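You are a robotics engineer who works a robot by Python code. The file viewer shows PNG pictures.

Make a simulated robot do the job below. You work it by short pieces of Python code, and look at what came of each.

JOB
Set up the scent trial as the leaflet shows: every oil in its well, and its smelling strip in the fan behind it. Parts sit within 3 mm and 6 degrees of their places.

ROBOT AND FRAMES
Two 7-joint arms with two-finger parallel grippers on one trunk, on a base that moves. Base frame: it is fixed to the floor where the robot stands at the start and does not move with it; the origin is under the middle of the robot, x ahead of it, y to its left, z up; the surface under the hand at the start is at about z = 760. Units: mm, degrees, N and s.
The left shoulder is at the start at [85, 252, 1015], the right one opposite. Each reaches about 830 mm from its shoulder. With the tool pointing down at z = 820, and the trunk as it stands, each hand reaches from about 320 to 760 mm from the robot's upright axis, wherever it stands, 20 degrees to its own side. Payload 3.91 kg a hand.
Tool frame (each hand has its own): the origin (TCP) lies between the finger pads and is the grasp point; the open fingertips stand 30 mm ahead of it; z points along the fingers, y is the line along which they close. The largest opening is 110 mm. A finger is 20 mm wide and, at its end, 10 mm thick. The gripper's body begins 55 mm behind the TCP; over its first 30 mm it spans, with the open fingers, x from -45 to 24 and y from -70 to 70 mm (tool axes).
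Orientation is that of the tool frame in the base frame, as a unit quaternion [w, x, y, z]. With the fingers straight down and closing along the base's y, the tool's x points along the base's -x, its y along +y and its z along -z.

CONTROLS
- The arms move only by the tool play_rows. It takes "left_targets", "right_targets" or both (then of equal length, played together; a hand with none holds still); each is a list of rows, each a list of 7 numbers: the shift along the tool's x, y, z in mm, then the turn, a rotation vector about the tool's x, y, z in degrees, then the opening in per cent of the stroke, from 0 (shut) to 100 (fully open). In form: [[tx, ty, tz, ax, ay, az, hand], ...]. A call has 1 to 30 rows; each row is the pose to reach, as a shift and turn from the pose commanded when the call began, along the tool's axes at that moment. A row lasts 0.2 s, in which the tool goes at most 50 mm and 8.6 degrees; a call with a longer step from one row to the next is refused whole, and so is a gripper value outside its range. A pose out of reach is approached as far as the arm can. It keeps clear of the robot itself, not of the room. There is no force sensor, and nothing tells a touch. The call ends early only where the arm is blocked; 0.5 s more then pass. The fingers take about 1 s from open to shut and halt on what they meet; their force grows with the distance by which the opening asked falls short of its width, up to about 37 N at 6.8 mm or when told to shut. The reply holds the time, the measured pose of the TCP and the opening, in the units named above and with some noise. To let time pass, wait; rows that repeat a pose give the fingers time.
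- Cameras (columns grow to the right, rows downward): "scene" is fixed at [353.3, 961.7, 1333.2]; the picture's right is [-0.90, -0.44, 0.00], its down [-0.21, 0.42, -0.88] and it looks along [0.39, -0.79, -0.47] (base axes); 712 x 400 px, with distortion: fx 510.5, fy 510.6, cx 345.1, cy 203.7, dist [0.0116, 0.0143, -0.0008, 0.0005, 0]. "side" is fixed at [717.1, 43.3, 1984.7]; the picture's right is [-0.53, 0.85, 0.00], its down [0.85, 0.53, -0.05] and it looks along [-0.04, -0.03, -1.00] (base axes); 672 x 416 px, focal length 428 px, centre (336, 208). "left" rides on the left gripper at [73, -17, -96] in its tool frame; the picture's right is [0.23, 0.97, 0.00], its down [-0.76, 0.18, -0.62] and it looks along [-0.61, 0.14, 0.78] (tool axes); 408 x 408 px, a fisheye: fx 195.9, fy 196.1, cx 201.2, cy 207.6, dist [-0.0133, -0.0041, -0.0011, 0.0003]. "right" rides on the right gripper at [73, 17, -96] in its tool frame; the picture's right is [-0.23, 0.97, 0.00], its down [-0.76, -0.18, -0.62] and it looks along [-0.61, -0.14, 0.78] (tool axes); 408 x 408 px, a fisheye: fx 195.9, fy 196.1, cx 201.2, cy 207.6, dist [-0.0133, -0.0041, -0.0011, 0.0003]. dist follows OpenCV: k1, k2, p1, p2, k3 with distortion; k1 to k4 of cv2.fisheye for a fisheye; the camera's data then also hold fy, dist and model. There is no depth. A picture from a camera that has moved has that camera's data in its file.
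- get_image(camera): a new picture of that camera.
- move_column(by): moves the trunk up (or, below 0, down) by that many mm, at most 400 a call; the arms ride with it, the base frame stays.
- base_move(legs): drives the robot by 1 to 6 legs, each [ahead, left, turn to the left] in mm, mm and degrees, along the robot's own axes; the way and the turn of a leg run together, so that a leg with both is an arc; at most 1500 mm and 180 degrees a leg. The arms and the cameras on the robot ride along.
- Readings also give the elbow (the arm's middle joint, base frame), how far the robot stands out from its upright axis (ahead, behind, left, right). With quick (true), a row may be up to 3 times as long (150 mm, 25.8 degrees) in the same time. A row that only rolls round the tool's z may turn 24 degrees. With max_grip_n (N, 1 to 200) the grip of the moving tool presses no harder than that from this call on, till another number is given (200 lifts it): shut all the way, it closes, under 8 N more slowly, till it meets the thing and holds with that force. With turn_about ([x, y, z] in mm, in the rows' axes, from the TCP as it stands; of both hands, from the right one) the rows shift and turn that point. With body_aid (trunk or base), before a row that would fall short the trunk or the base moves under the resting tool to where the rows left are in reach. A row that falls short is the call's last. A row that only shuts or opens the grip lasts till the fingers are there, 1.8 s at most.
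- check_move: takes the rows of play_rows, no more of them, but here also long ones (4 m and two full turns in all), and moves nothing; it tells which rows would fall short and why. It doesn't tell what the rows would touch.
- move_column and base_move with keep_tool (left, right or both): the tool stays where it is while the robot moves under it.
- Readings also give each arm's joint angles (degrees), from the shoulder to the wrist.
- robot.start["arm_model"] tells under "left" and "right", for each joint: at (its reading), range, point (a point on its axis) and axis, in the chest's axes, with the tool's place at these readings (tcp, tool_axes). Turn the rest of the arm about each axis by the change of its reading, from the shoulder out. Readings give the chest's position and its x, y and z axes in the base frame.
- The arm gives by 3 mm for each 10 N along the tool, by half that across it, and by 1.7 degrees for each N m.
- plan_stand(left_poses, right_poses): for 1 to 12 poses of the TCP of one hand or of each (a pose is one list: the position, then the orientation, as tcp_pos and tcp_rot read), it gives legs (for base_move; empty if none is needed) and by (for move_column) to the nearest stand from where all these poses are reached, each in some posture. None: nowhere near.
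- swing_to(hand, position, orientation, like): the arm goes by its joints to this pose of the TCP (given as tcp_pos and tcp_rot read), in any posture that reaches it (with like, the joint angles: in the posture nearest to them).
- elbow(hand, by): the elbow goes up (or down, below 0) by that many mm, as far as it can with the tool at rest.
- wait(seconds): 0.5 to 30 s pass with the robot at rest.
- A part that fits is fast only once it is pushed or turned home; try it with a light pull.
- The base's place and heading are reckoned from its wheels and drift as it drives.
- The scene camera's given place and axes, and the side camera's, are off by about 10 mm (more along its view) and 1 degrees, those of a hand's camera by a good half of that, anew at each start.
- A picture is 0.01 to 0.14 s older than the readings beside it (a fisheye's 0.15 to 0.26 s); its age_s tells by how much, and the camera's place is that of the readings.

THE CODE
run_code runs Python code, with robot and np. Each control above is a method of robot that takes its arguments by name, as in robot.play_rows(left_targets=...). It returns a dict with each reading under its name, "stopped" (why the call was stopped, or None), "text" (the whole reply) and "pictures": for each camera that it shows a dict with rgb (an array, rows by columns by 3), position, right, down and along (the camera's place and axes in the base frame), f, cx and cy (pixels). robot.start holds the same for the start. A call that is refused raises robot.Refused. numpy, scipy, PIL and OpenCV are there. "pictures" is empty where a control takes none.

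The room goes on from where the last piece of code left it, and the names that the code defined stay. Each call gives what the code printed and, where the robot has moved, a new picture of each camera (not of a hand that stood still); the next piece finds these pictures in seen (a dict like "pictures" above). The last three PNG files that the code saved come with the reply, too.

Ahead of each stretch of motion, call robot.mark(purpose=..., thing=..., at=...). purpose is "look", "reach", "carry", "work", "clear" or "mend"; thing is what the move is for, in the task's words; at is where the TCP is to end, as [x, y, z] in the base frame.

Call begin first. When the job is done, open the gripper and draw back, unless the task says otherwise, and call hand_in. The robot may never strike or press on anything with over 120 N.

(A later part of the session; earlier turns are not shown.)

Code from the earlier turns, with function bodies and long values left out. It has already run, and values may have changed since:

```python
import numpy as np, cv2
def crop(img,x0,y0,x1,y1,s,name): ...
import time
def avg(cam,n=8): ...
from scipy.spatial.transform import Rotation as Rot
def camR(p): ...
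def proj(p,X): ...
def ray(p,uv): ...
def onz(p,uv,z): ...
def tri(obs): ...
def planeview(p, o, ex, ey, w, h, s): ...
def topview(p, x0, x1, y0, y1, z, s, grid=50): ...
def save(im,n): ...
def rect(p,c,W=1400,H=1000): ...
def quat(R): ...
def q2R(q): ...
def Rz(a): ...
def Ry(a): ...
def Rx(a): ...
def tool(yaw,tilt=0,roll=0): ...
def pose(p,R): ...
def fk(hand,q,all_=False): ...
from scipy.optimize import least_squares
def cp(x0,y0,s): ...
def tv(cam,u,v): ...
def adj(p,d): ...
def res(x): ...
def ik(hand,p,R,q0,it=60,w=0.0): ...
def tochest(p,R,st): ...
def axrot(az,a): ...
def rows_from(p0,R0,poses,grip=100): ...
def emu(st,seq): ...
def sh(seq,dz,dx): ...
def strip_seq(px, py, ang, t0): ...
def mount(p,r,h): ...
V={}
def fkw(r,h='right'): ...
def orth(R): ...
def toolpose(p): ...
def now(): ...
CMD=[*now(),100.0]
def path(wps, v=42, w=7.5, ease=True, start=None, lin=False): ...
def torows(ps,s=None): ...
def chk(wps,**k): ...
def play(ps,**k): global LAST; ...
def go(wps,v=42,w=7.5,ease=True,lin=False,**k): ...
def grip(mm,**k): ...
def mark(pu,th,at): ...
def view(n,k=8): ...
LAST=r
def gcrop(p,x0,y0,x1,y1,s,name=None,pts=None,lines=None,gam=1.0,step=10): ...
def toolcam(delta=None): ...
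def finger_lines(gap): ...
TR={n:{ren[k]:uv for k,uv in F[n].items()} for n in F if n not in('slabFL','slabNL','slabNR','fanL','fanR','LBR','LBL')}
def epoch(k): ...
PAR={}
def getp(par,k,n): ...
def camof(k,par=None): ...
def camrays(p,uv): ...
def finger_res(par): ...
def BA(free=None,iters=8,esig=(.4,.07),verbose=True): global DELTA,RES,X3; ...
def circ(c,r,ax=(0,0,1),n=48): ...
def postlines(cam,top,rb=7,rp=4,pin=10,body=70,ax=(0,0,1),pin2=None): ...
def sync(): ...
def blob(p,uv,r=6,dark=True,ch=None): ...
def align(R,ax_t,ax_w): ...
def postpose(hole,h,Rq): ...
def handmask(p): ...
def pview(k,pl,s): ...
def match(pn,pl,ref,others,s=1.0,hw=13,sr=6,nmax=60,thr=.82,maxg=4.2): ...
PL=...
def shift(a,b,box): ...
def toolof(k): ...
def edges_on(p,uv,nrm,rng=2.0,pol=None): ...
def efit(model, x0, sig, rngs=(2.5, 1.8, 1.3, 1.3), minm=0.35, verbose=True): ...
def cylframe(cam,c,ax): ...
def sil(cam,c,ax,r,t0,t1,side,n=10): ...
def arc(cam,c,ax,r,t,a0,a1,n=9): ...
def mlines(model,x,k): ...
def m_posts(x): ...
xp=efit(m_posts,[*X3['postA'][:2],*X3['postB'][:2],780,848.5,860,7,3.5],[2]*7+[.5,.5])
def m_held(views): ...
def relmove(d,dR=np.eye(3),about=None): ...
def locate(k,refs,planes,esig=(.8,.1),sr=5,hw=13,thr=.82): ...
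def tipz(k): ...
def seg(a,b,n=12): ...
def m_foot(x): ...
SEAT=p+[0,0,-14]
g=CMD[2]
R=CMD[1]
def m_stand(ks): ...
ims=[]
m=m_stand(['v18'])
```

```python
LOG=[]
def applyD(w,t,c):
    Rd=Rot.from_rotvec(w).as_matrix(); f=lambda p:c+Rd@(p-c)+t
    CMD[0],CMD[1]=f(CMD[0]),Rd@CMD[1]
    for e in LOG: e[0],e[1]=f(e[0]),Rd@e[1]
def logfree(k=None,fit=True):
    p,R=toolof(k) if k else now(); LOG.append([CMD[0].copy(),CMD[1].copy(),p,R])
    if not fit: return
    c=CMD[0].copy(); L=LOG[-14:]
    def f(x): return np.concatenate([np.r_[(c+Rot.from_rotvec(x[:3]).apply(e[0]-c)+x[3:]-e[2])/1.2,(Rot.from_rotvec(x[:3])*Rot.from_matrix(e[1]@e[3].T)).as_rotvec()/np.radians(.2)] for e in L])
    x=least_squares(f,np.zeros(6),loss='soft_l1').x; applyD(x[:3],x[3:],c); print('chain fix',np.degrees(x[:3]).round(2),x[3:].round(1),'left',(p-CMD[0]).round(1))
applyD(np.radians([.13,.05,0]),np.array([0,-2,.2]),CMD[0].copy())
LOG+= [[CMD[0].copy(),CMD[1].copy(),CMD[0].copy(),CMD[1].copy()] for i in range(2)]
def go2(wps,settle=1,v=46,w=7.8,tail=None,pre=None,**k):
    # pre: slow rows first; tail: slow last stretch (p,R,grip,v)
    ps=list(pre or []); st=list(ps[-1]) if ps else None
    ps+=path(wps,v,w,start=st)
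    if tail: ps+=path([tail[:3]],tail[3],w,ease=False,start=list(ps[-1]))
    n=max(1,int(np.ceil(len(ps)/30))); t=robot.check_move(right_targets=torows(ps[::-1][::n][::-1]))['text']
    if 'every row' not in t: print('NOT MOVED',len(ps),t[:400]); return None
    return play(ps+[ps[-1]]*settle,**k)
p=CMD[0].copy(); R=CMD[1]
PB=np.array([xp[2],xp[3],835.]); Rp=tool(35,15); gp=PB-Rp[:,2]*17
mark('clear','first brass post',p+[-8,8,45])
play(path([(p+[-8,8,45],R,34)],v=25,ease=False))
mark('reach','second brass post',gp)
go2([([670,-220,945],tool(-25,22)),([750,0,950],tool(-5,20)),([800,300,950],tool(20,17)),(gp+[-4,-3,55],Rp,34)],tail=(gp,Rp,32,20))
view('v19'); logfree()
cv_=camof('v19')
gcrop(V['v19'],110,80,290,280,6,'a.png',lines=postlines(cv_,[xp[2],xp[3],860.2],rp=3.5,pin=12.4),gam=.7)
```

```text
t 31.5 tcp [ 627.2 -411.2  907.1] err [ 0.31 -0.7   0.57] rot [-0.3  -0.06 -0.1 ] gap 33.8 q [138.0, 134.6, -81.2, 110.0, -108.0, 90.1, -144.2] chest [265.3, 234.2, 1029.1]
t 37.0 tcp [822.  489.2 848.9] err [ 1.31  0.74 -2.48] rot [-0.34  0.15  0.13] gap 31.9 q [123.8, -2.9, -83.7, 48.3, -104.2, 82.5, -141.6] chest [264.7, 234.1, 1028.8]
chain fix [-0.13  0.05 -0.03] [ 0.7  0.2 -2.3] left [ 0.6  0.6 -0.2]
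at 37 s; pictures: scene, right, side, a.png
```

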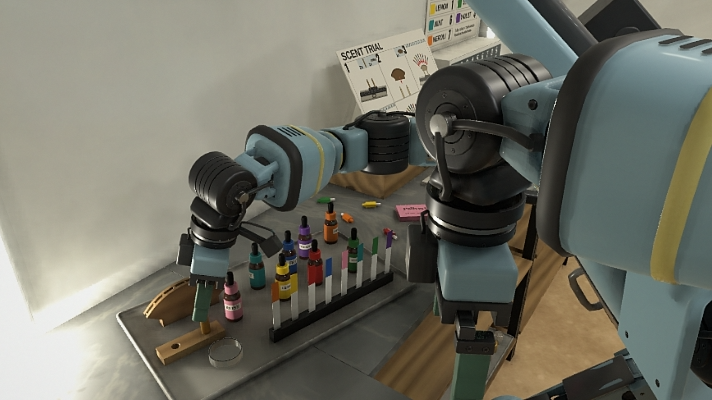

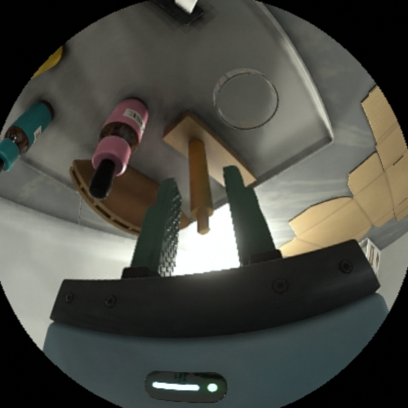

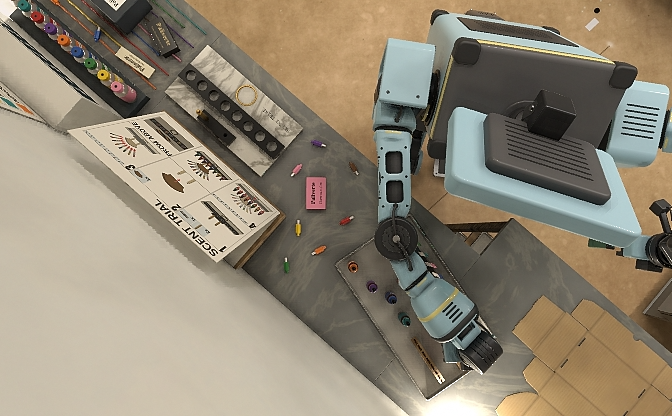

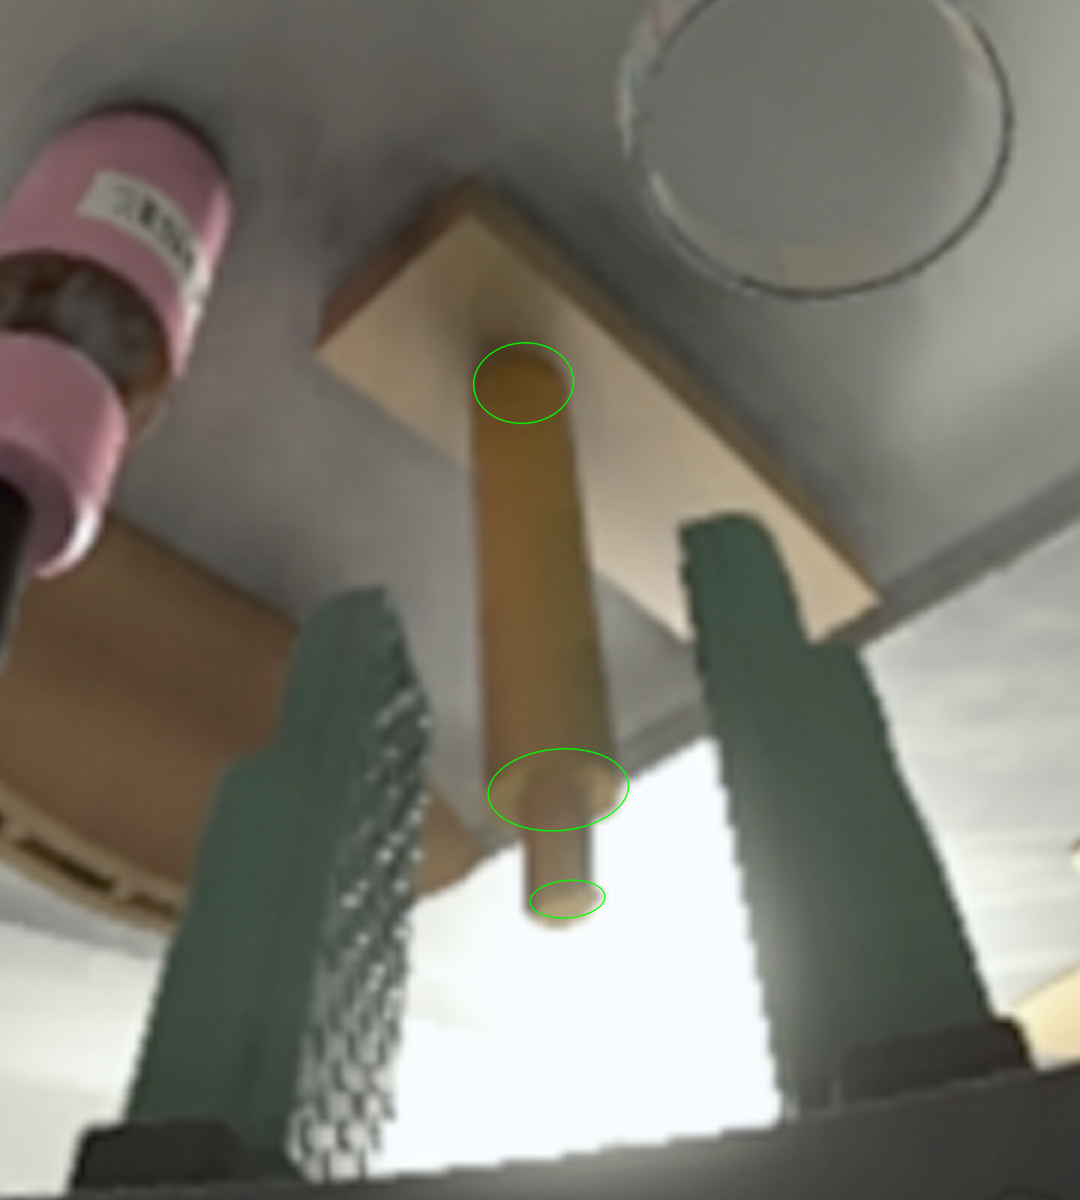

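```python
c6b=cp(110,80,6)
TR['postB']['v19']=c6b(560,906); TR['h1']['v19']=c6b(470,216); TR['h2']['v19']=c6b(316,353); TR['h3']['v19']=c6b(879,603)
print(match('card',PL['card'],'v19',['v2','v3','v1'],hw=22))
BA(free=['e_v19'],iters=4,esig=(.8,.12),verbose=0); print(PAR['e_v19'].round(2))
pg,Rg=toolof('v19'); off=Rg.T@(PB-pg); print(off)
g2=CMD[0]+CMD[1][:,1]*off[1]
mark('reach','second brass post',g2)
play([(g2,CMD[1],24/1.1),(g2,CMD[1],0)])
view('v20')
t0=Rg.T@(np.array([xp[2],xp[3],xp[6]])-pg); t0[1]=0; a0=Rg.T@[0,0,1.]
IH={'top':t0,'ax':a0}
Rq=align(tool(-42,15),IH['ax'],[0,0,1]); HL=X3['holeL']+[.6,-.2,0]; HL[2]=785
t=HL+[0,0,82.2+19]-Rq@IH['top']; print(t)
p=CMD[0].copy(); R=CMD[1]
mark('carry','second brass post',t)
go2([(p+[-12,-15,110],R),([800,300,975],tool(20,15)),([750,0,965],tool(-5,15)),([680,-200,945],tool(-25,15)),(t+[0,4,30],Rq)],pre=path([(p+[0,0,22],R)],v=12,ease=False),tail=(t,Rq,None,14),settle=2)
view('v21'); logfree(); locate('v21',['v5','v6','v13'],['slab','tabR','leaf'])
mh=m_held([('v20',1),('v21',0)])
xh=efit(mh,[*t0,a0[0],a0[1],5.39,10.84],[.7,.3,.7,.006,.01,.05,.05],minm=.2)
IH={'top':xh[:3],'ax':np.array([xh[3],xh[4],-np.sqrt(1-xh[3]**2-xh[4]**2)])}; tipz('v21'); print(HL)
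save(np.hstack([gcrop(V[k],170,105,230,250,8,gam=.55,lines=mlines(mh,xh,k)+([(proj(camof(k),circ(X3['holeL'],5.5)),(255,0,0))] if k=='v21' else [])) for k in['v20','v21']]),'a.png')
```

```text
{'v2': 3, 'v3': 3, 'v1': 1}
[-1.13 -0.12 -0.04  0.07  0.08 -0.01]
[-0.29834288 -0.49934407 14.38118381]
t 38.0 tcp [821.6 488.3 850. ] err [-0.16  0.07  0.93] rot [-0.17 -0.01  0.17] gap 13.0 q [123.9, -2.8, -83.6, 48.5, -104.2, 82.6, -141.6] chest [264.7, 234.2, 1028.8]
[ 649.47487787 -352.49439794  874.7745689 ]
t 43.9 tcp [ 648.6 -352.6  876.1] err [-0.9  -0.14  1.29] rot [ 0.18 -0.14  0.13] gap 13.0 q [125.1, 129.5, -82.2, 112.3, -97.5, 87.3, -133.3] chest [265.4, 234.2, 1026.5]
chain fix [ 0.   -0.03  0.01] [-0.2 -0.   0.2] left [-0.7 -0.1  1.1]
slab {'v5': 31, 'v6': 5, 'v13': 9} tabR {'v5': 6, 'v6': 6, 'v13': 4} leaf {'v5': 5, 'v6': 1, 'v13': 1} 
v21 [-0.04 -1.29 -2.08  0.06  0.04  0.  ]
fit [-6.12  0.09 -9.24 -0.26  0.    5.4  10.84] sd [0.45 0.12 0.47 0.   0.   0.05 0.05] rms px 0.49
v21 base [ 650.85 -355.93  802.16] axis [ 0.0045 -0.0033  1.    ]
[ 652.40641865 -355.10954152  785.        ]
at 44 s; pictures: scene, right, side, a.png
```

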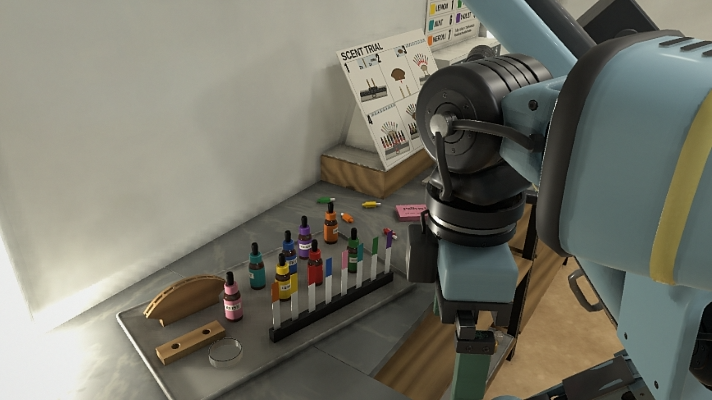

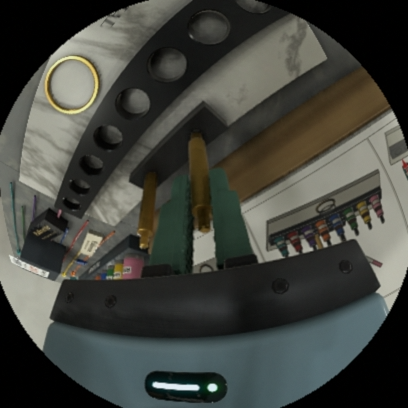

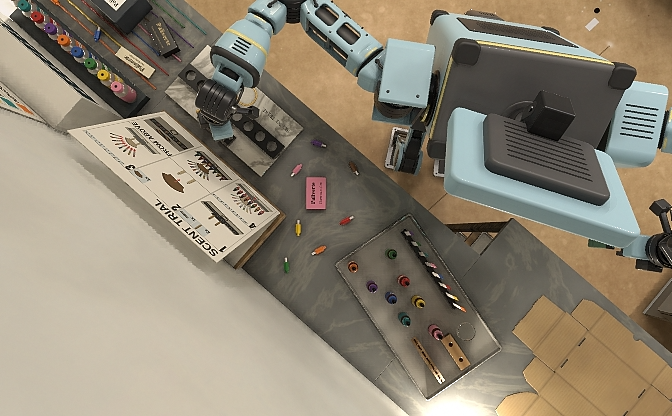

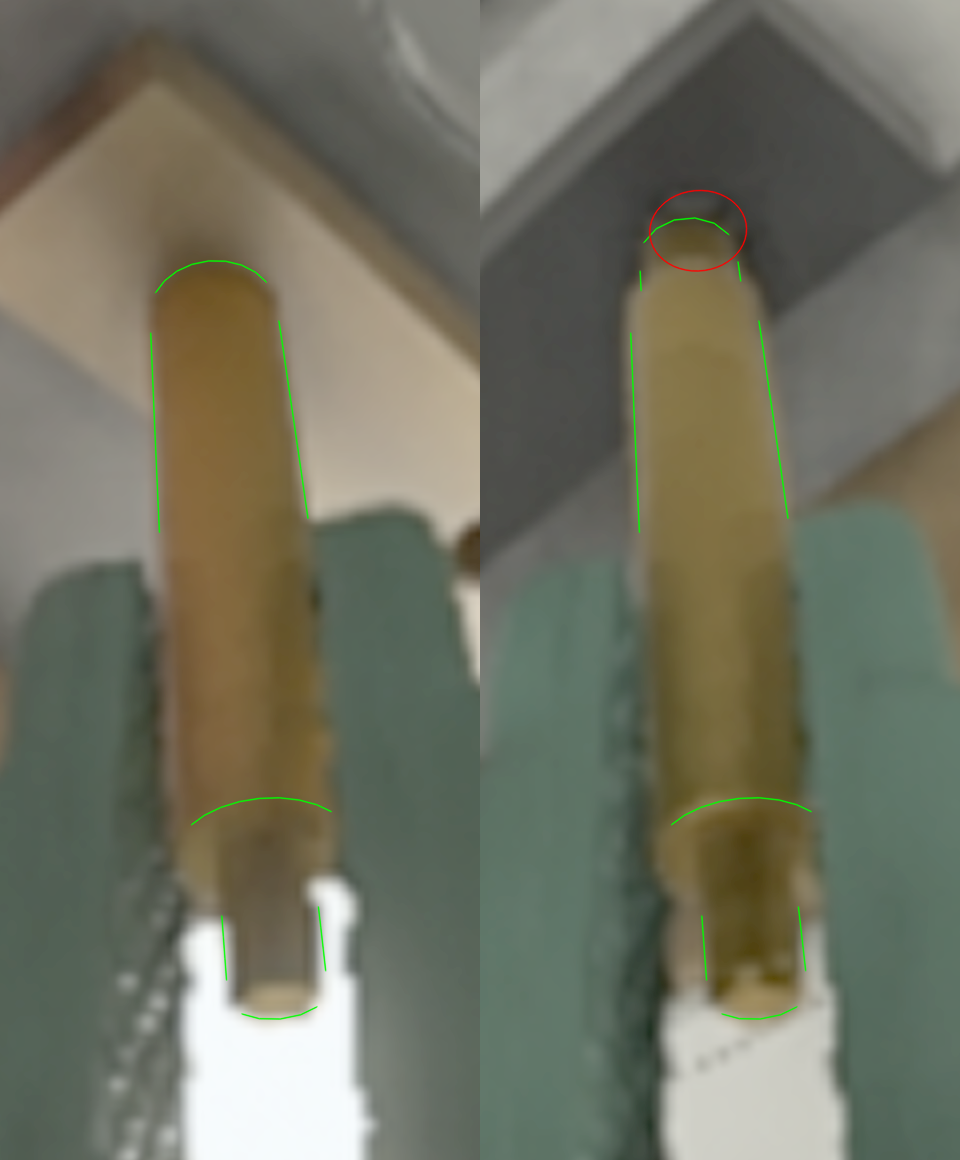

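```python
g=CMD[2]; p=CMD[0]+[1.3,.9,0]; R=CMD[1]; SEAT=p+[0,0,-17.2]
mark('carry','second brass post',SEAT)
play([(p+[0,0,-z],R,g) for z in(2,5,8,11,11)])
view('v22'); locate('v22',['v21'],['slab','tabR']); tipz('v22')
p7,R7=toolof('v22'); zb=(p7+R7@(IH['top']-82.2*IH['ax']))[2]
if zb<793.5:
    mark('work','second brass post',SEAT)
    play([(SEAT+[0,0,z],R,g) for z in(2,-2,-6,-8,-4,-1)])
    view('v23'); locate('v23',['v22'],['slab','tabR']); tipz('v23')
    print('post shift',shift(V['v21'],V['v23'],(196,205,212,236)))
```

```text
t 45.2 tcp [ 650.2 -352.3  863.6] err [-0.38 -0.69 -0.39] rot [0.08 0.35 0.05] gap 13.0 q [124.7, 129.2, -83.9, 112.3, -98.3, 85.8, -132.7] chest [265.2, 234.2, 1026.5]
slab {'v21': 35} tabR {'v21': 16} 
v22 [ 0.2  -0.97 -0.03  0.   -0.01 -0.03]
v22 base [ 652.19 -355.61  791.88] axis [ 1.170e-02 -6.000e-04  9.999e-01]
t 46.7 tcp [ 649.7 -350.7  858.3] err [-0.89  0.97  1.53] rot [0.01 0.04 0.11] gap 13.0 q [126.0, 129.6, -85.8, 112.8, -99.5, 85.0, -132.6] chest [265.2, 235.7, 1028.7]
slab {'v22': 33} tabR {'v22': 15} 
v23 [ 0.05 -1.99 -0.24 -0.1   0.   -0.11]
v23 base [ 651.79 -355.38  786.51] axis [0.0065 0.0025 1.    ]
post shift [ 0.34 -1.74]
at 47 s; pictures: scene, right, side
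```

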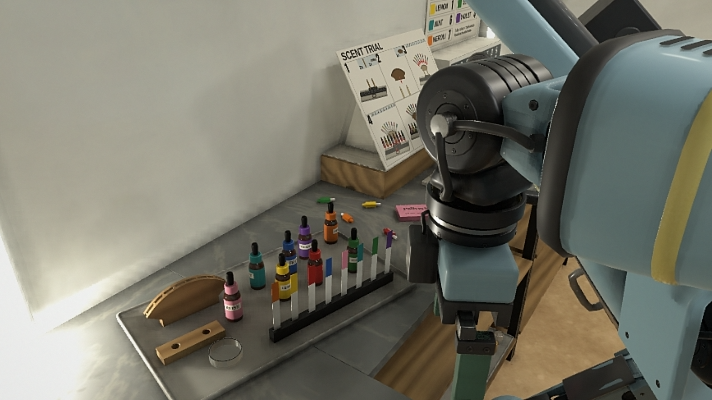

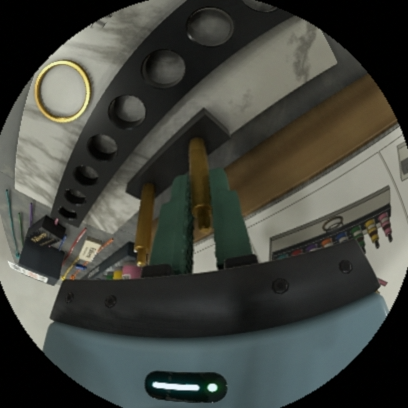

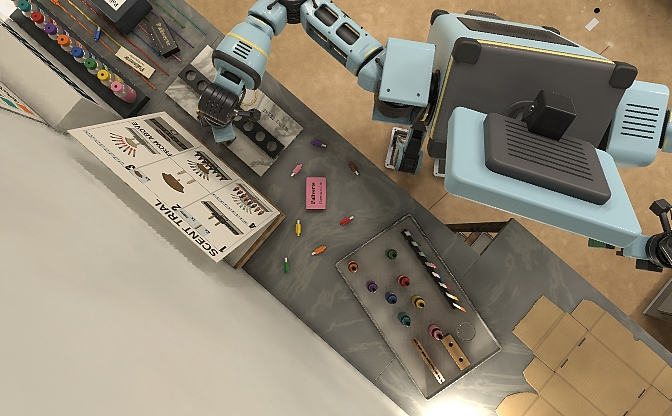

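```python
for a,b_ in [('v21','v22'),('v22','v23')]:
    print(a,b_,'top',shift(V[a],V[b_],(196,205,212,236)),'mid',shift(V[a],V[b_],(186,148,210,168)))
m=m_stand(['v23']); x=efit(m,[652,-355.4,785.5,0,0],[.3,.3,3,.015,.015],minm=.2,rngs=(3,2,1.3,1.3))
save(np.hstack([gcrop(V[k],170,115,230,250,8,gam=.55,lines=mlines(m,x,k)) for k in['v21','v22','v23']]),'a.png')
```

```text
v21 v22 top [ 0.35 -0.12] mid [0.26 2.93]
v22 v23 top [-0.26 -0.63] mid [0.15 3.81]
fit [ 6.5247e+02 -3.5644e+02  7.8420e+02  1.0000e-02 -0.0000e+00] sd [0.34 0.41 0.79 0.01 0.01] rms px 0.59
at 47 s; pictures: a.png
```

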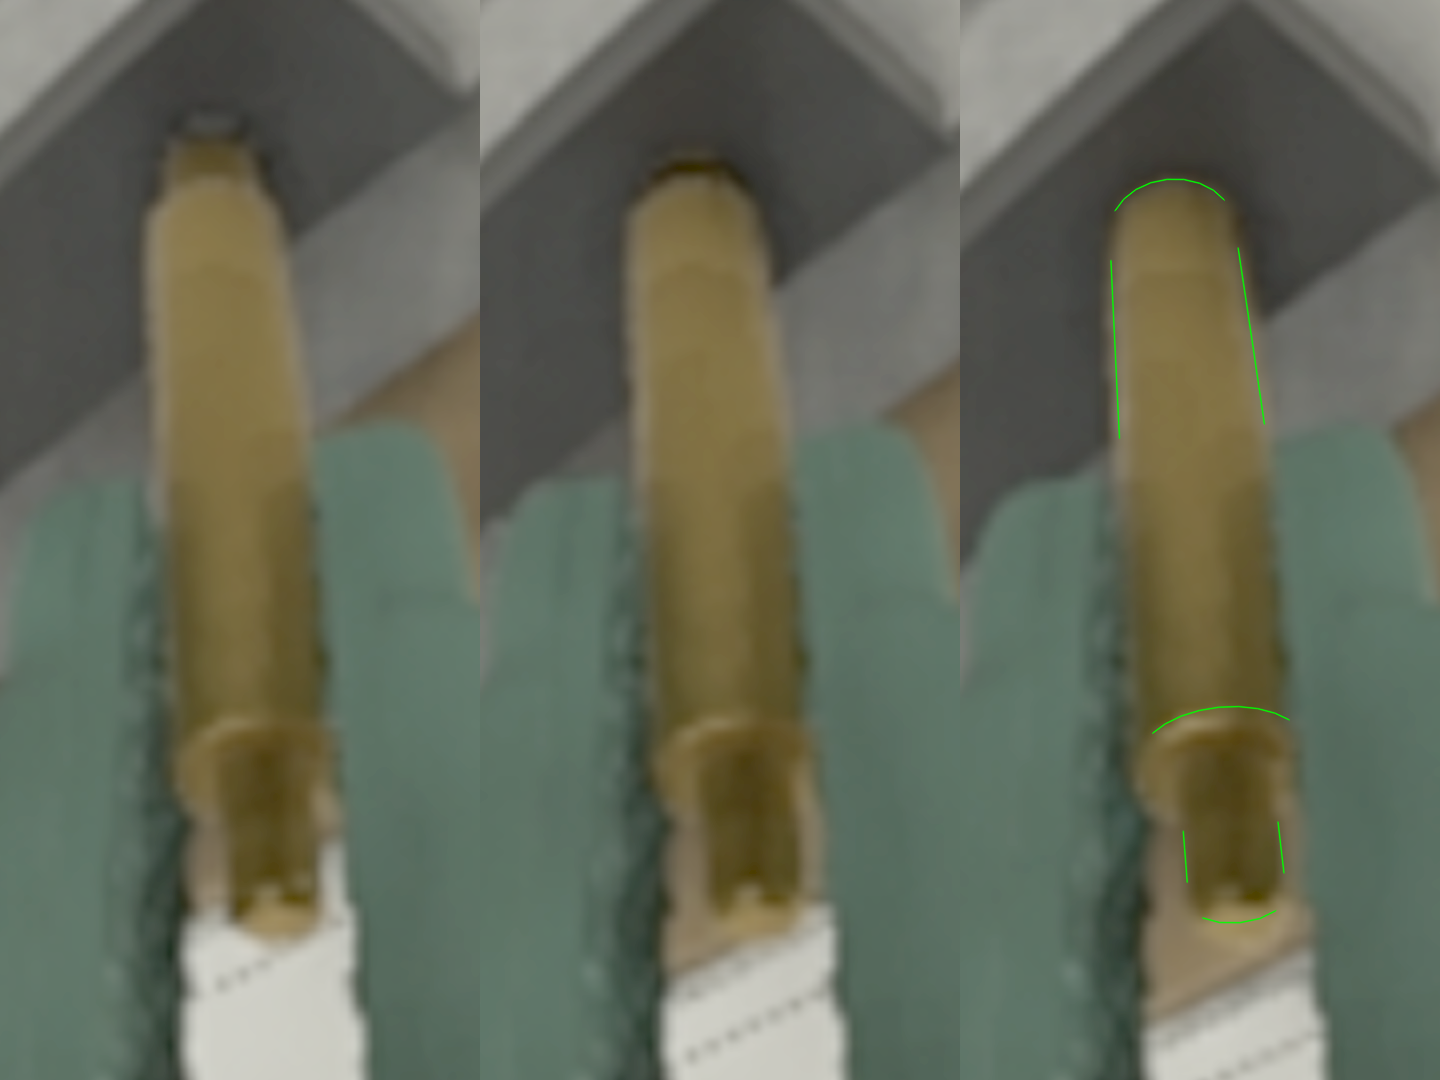

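```python
S23=avg('scene',10); D23=avg('side',10)
gcrop(S23,135,265,235,335,12,'a.png',gam=.75)
save(np.vstack([gcrop(V['v2'],55,95,175,170,9,gam=.6),gcrop(V['v19'],60,150,180,240,9,gam=.6)]),'b.png')
save(np.hstack([gcrop(D23,405,330,455,390,12),gcrop(V['v1'],200,180,260,230,14.4,gam=.7)]),'c.png')
```

```text
at 47 s; pictures: a.png, b.png, c.png
```

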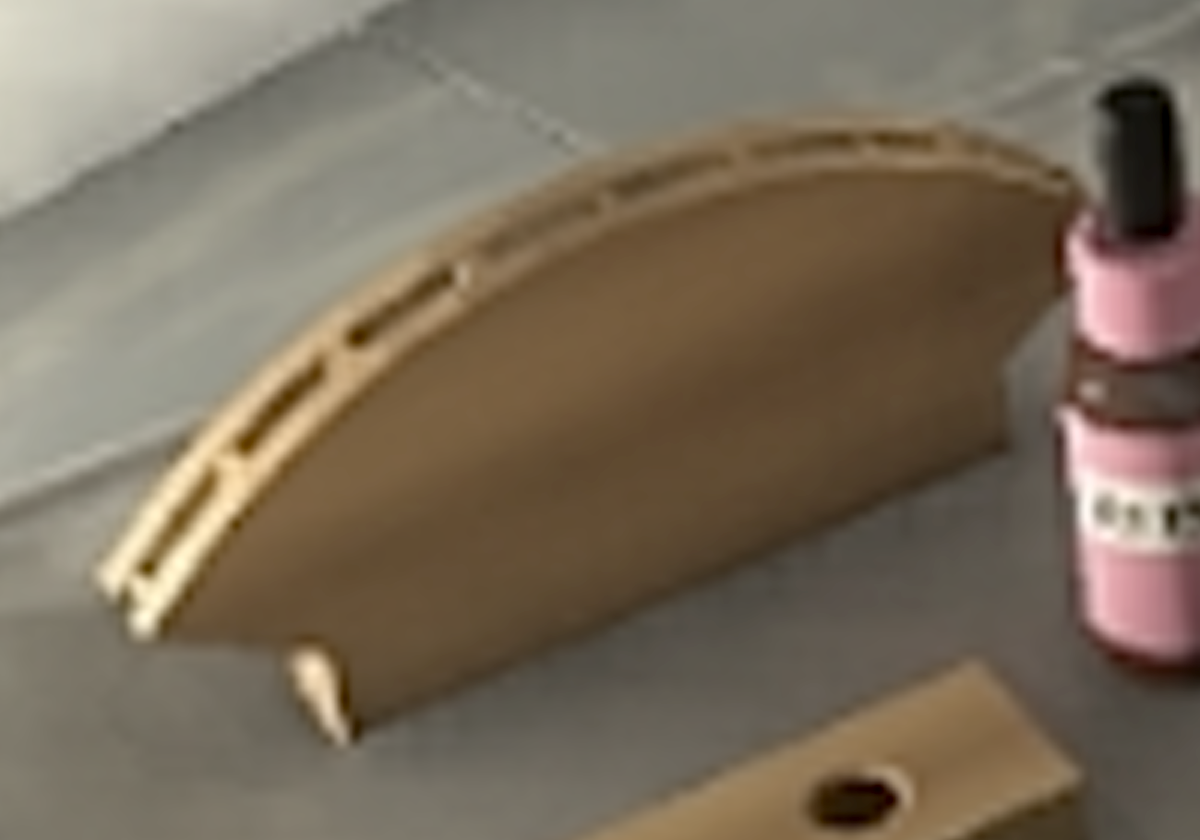

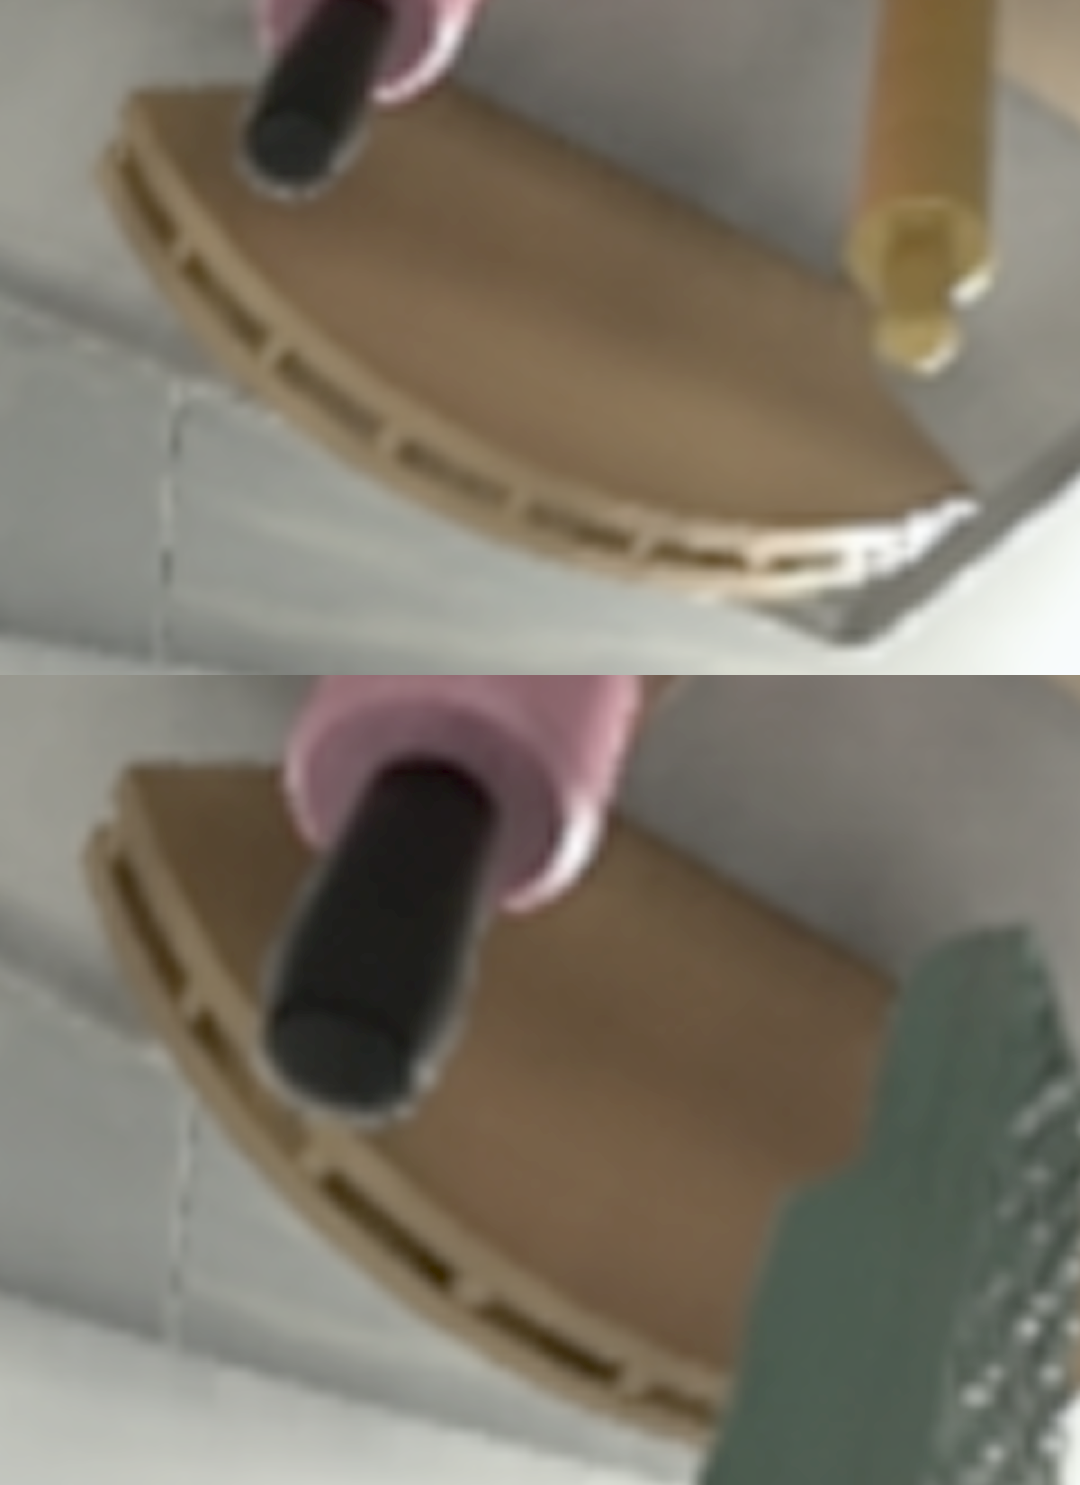

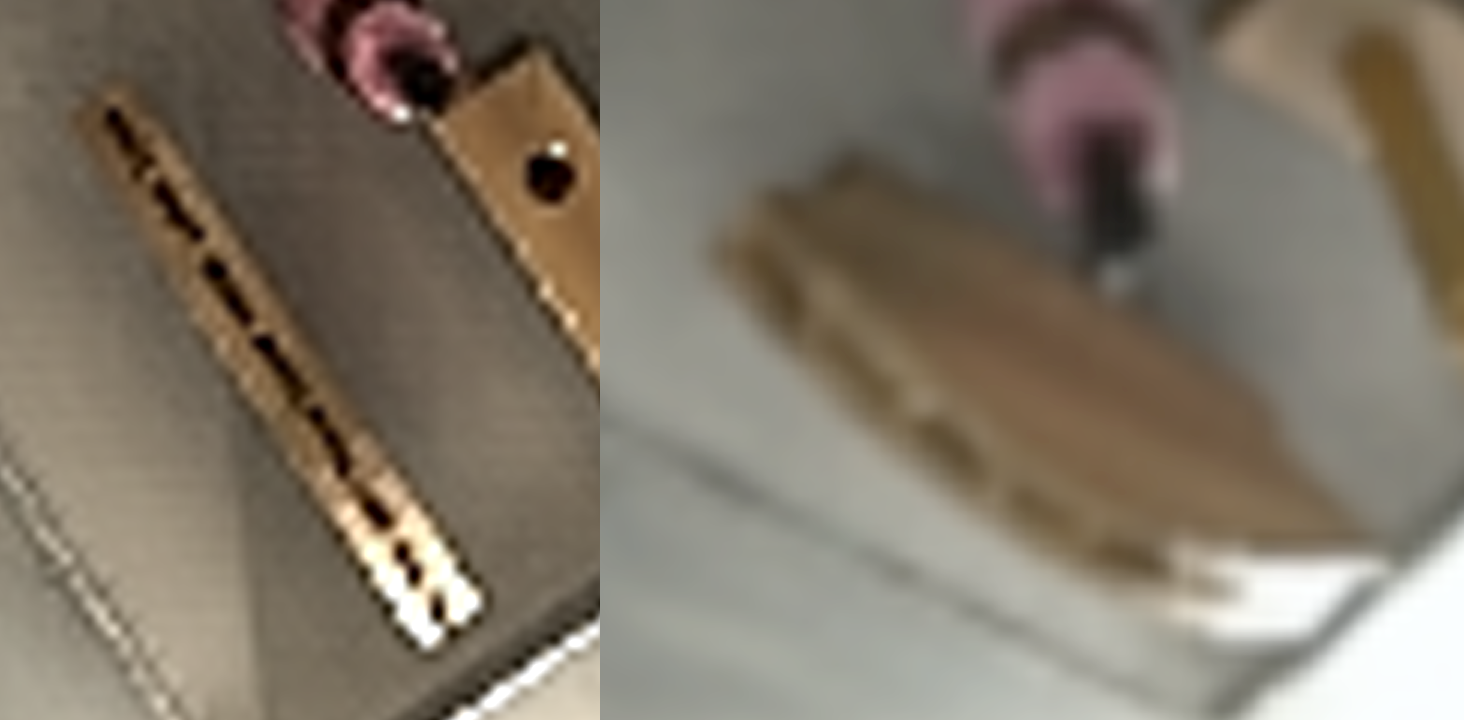

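```python
def dropviews(ks):
    for n in list(TR):
        if any(n.split('_')[1:2]==[k] for k in ks) and n.split('_')[0] in PL: del TR[n]; continue
        for k in ks: TR[n].pop(k,None)
dropviews(['v7','v8','v9','v10','v11','v12','v14','v15','v16','v17','v18','v22','v23'])
print(match('slab',PL['slab'],'v21',['v5','v6','v13','v0','side'],nmax=80),match('slab',PL['slab'],'v13',['v5','v6','v21'],nmax=60))
t0_=time.time(); BA(esig=(1.0,.12),verbose=2,iters=5); print(time.time()-t0_)
for n in ['holeR','holeL','postA','postB']: print(n,X3[n].round(1))
V['S23']=S23; V['D23']=D23
def fanframe(x):
    a=Rz(x[3])@[1,0,0.]; return np.array(x[:3]),a,np.cross([0,0,1],a)
def m_fan_views(cams):
    def m(x):
        c,a,b_=fanframe(x); T,R,hc,ph,wb=x[4:9]; Z=np.array([0,0,1.]); out=[]
        A=lambda s,a0,a1,n=20:c+s*a*T/2+hc*Z+R*(np.sin(np.radians(np.linspace(a0,a1,n)))[:,None]*b_+np.cos(np.radians(np.linspace(a0,a1,n)))[:,None]*Z)
        Rd=lambda s,an,r0,r1:c+s*a*T/2+hc*Z+np.linspace(r0,r1,6)[:,None]*(np.sin(np.radians(an))*b_+np.cos(np.radians(an))*Z)
        for k,cam,parts in cams:
            for q in parts:
                if q[0]=='arc': out.append((k,cam,A(*q[1:])))
                if q[0]=='rad': out.append((k,cam,Rd(q[1],q[2]*ph,R-q[3],R-2)))
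                if q[0]=='bot': out.append((k,cam,seg(c+q[1]*a*T/2+b_*q[2],c+q[1]*a*T/2+b_*q[3])))
                if q[0]=='vert': out.append((k,cam,seg(c+q[1]*a*T/2+b_*q[2]*wb+Z*2,c+q[1]*a*T/2+b_*q[2]*wb+Z*11,5)))
                if q[0]=='end': out.append((k,cam,seg(*[c+s*a*(T/2-1)+hc*Z+R*(np.sin(np.radians(q[1]*ph))*b_+np.cos(np.radians(q[1]*ph))*Z) for s in(-1,1)],6)))
        return out
    return m
cs=camof('scene'); k12=cp(135,265,12); k9=cp(55,95,9); k9b=cp(60,150,9)
nr=tri([(camof('v2'),k9(135,95)),(camof('v19'),k9b(128,768-675)),(camof('v1'),cp(200,180,14.4)(160,190))]); nl=tri([(camof('v2'),k9(980,503)),(cs,k12(150,640))])
print(nr,nl,onz(cs,np.array([k12(350,745),k12(1005,448)]),766))
```

```text
{'v5': 37, 'v6': 20, 'v13': 24, 'v0': 11, 'side': 9} {'v5': 28, 'v6': 29, 'v21': 26}
dr [-1.46 -1.91  8.39 -0.56 -0.64 -0.27] sd [0.45 0.24 1.1  0.09 0.13 0.07]
dl [-2.34 -0.59  1.4  -0.28  0.18  0.23] sd [2.73 3.   2.95 0.33 0.33 0.3 ]
scene [ 4.29 -4.94 -3.26 -0.73 -0.21 -0.52] sd [2.9  1.7  3.18 0.1  0.21 0.1 ]
side [-2.47  3.62  2.96  0.33 -0.19 -0.6 ] sd [4.57 3.59 1.46 0.16 0.23 0.06]
fing [ 0.86 -0.66 -0.81] sd [0.25 0.92 0.15]
e_l0 [-0.2  -0.18 -0.4   0.01  0.04 -0.01] 4 med px 0.38
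ep0 [ 2.68  1.42 -0.07 -0.3 ] sd [1.47 1.28 0.47 0.16]
e_l1 [ 0.22  0.14  0.31  0.03 -0.05  0.  ] 2 med px 0.04
e_v0 [ 0.22  0.19  0.12 -0.1  -0.01 -0.02] 60 med px 0.21
e_v1 [-0.1  -0.76  0.96 -0.02  0.   -0.1 ] 33 med px 0.41
e_v13 [-0.87  0.1   0.27 -0.03 -0.04  0.07] 62 med px 0.12
e_v19 [-0.97 -0.06 -0.02  0.05  0.05 -0.03] 8 med px 0.08
e_v2 [-0.33 -0.05 -0.85  0.04 -0.01 -0.04] 21 med px 0.15
e_v21 [ 0.49 -0.67 -1.38  0.06  0.08 -0.03] 80 med px 0.12
e_v3 [0.38 0.13 0.15 0.   0.01 0.  ] 9 med px 0.07
e_v4 [ 0.38  0.29 -0.61 -0.05 -0.01  0.01] 5 med px 0.09
e_v5 [ 0.72  1.18  0.88  0.16 -0.    0.07] 149 med px 0.13
e_v6 [ 0.05 -0.3   0.57 -0.06 -0.11  0.03] 96 med px 0.11
finger res [-0.6 -0.4  0.8  1.8 -0.9 -0.6  0.7  0.6  1.4  0.5 -0.8  0.3 -0.8 -0.8
  0.8  0.3 -0.   0.1 -0.8 -1.1]
6.097962141036987
holeR [ 639.7 -424.3  785.7]
holeL [ 652.1 -354.5  786.2]
postA [844.5 535.7 860.6]
postB [825.2 491.  859.8]
(array([855.72786463, 390.7883655 , 794.95849168]), [array([-0.16, -0.22]), array([0.29, 0.56]), array([-0.04, -0.08])]) (array([915.33191116, 520.80499123, 794.80634127]), [array([ 0.12, -0.59]), array([-0.33, -0.42])]) [[903.65097476 502.33772608 766.        ]
 [864.03759184 412.46093598 766.        ]]
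at 47 s; pictures: none, as the robot has not moved
```

```python
cams=[('v2',camof('v2'),[('arc',-1,-38,25),('arc',1,-38,5),('rad',-1,-1,14),('bot',-1,-10,35),('rad',-1,1,20)]),
      ('v19',camof('v19'),[('arc',-1,-39,-25,8),('arc',1,-38,0),('arc',-1,-12,0,6),('rad',-1,-1,14),('bot',-1,-5,20)]),
      ('S23',camof('scene'),[('arc',-1,-25,38),('arc',1,-10,38),('bot',-1,-45,45),('vert',-1,-1),('rad',-1,1,20),('rad',-1,-1,24)]),
      ('D23',camof('side'),[('arc',-1,-35,20),('arc',1,-35,20)])]
mf=m_fan_views(cams)
xfan=efit(mf,[891,453.3,766,-24.6,12,105,-48,43,49],[3,3,2,2,1.5,10,10,3,2],rngs=(4,3,2,1.5,1.3),minm=.2)
save(np.vstack([gcrop(V['v2'],55,95,175,170,9,gam=.6,lines=mlines(mf,xfan,'v2')),gcrop(S23,135,265,235,335,10.8,gam=.75,lines=mlines(mf,xfan,'S23'))]),'a.png')
def unroll(cam,c,a,b_,R,hc,s=6,w=12,an=50):
    th,t=np.meshgrid(np.radians(np.linspace(an,-an,int(2*np.radians(an)*R*s))),np.linspace(w,-w,int(2*w*s)))
    X=c+hc*np.cross(a,b_)+R*(np.sin(th)[...,None]*b_+np.cos(th)[...,None]*np.cross(a,b_))+t[...,None]*a
    uv=proj(cam,X).astype(np.float32); im=cv2.remap(cam['rgb'],uv[...,0],uv[...,1],cv2.INTER_CUBIC); im=(255*(im/255.)**.7).astype(np.uint8)
    for d in range(-40,41,10):
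        u=int((an-d)/(2*an)*im.shape[1]); cv2.line(im,(u,0),(u,14),(255,0,0),1); cv2.putText(im,str(d),(u+2,12),0,.4,(255,0,0),1)
    return im
c_,a_,b_=fanframe(xfan)
def camwith(k,pic): q=dict(camof(k)); q['rgb']=pic['rgb']; return q
save(np.vstack([unroll(cm,c_,a_,b_,xfan[5],xfan[6],7) for cm in [camof('v2'),camof('v19'),camof('v3'),camwith('scene',S23),camwith('side',D23)]]),'b.png')
```

```text
fit [890.51 452.98 760.23 -24.56   5.49  90.19 -24.87  51.78  50.8 ] sd [0.24 0.23 0.35 0.15 0.19 1.07 1.16 0.64 0.42] rms px 0.54
at 47 s; pictures: a.png, b.png
```

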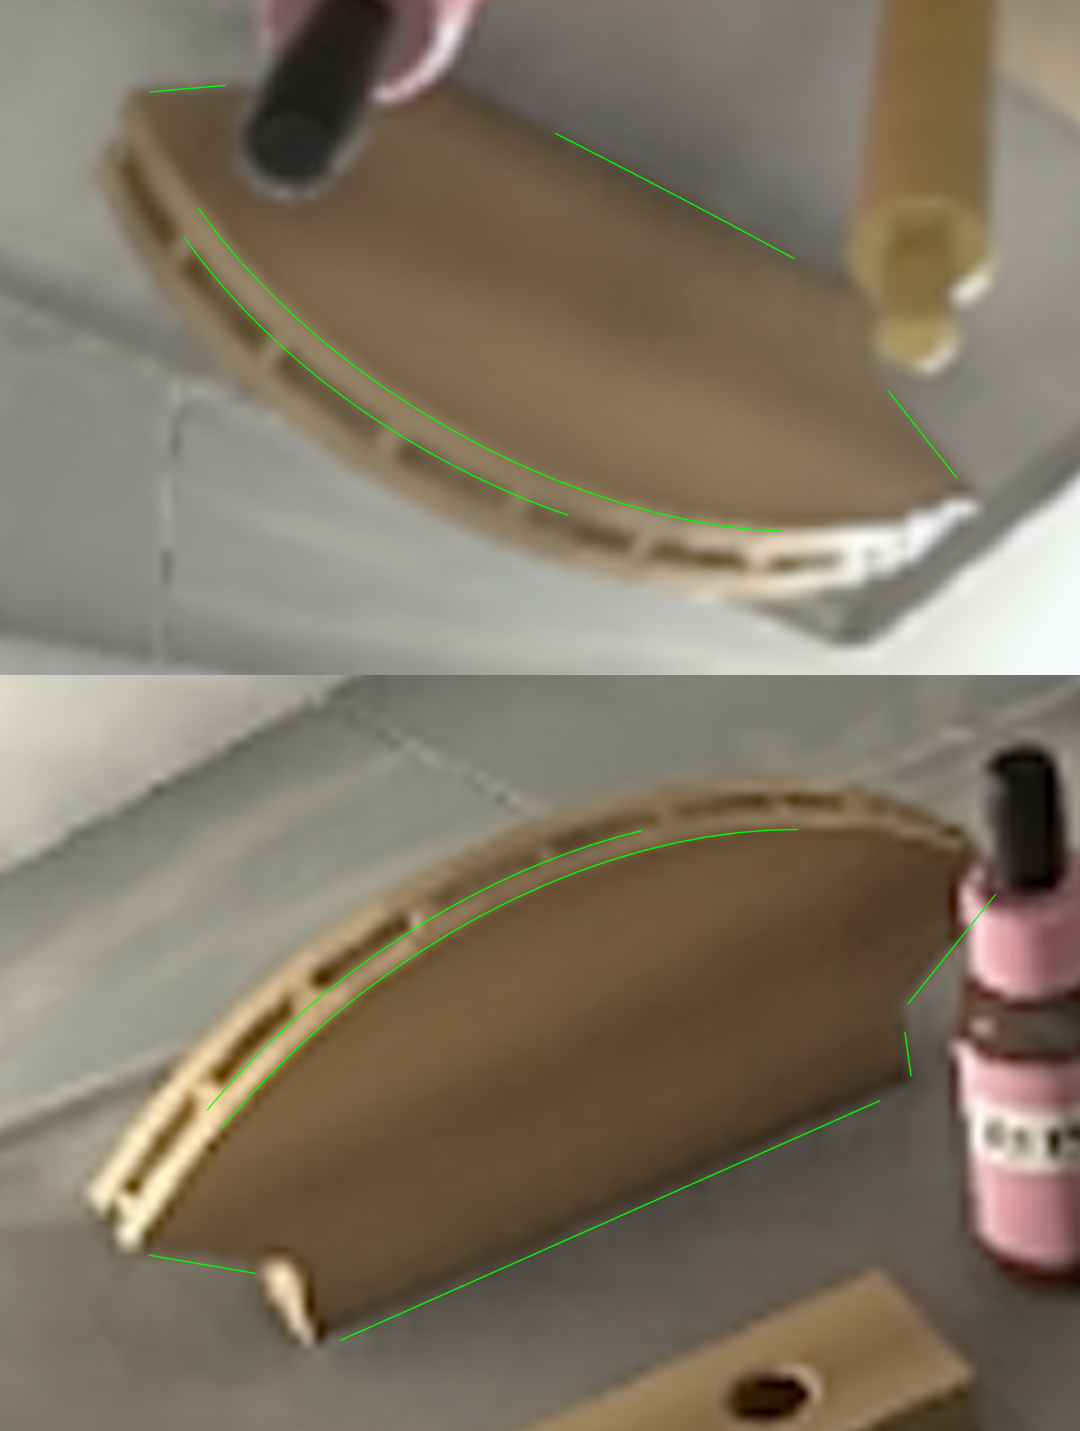

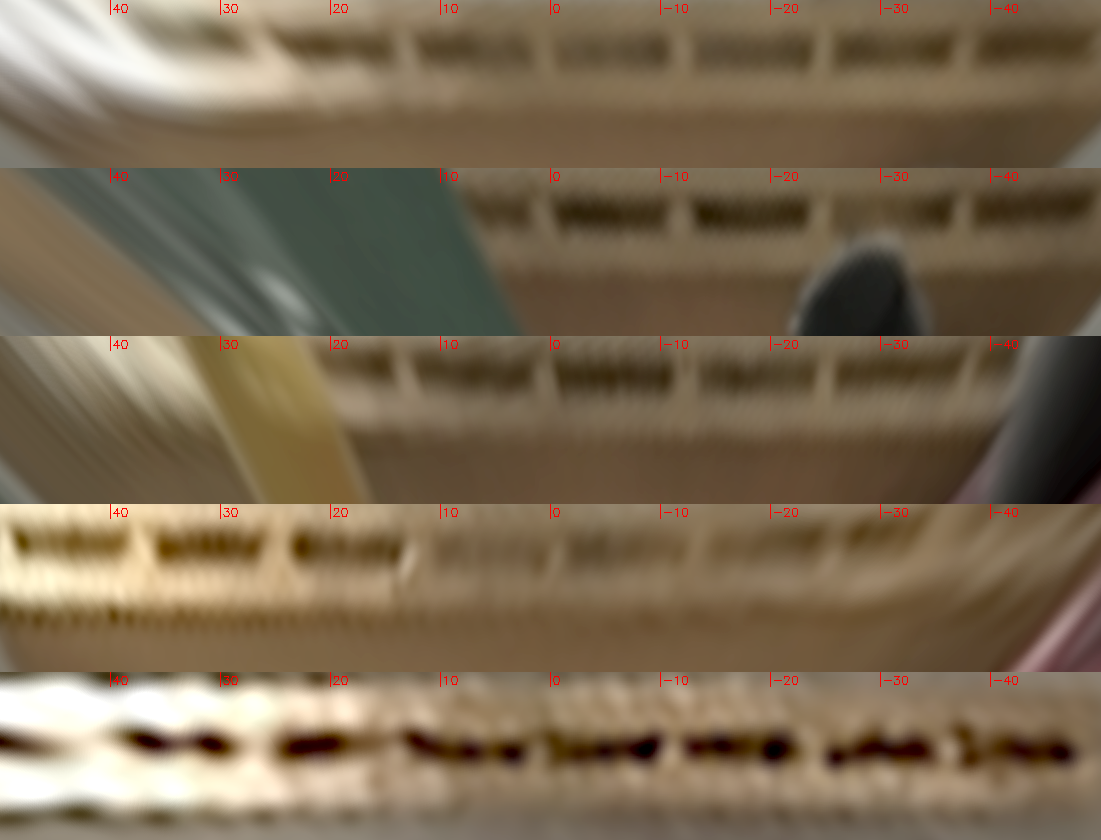

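```python
x0=xfan.copy(); x0[:2]+=4.8*a_[:2]; x0[4]=15; x0[6]-=5; x0[2]=765.2
xfan=efit(mf,x0,[1,1,.3,1,.7,4,4,2,2],rngs=(1.5,1.3,1.2),minm=.2)
save(np.vstack([gcrop(V['v2'],55,95,175,170,9,gam=.6,lines=mlines(mf,xfan,'v2')),gcrop(S23,135,265,235,335,10.8,gam=.75,lines=mlines(mf,xfan,'S23'))]),'a.png')
c_,a_,b_=fanframe(xfan)
save(np.vstack([unroll(cm,c_,a_,b_,xfan[5],xfan[6],7,an=55) for cm in [camof('v2'),camof('v19'),camof('v3'),camwith('scene',S23),camwith('side',D23)]]),'b.png')
```

```text
fit [893.1  451.15 762.53 -24.29  15.5   90.27 -25.81  51.43  49.7 ] sd [0.23 0.22 0.32 0.15 0.18 1.14 1.2  0.66 0.42] rms px 0.61
at 47 s; pictures: a.png, b.png
```

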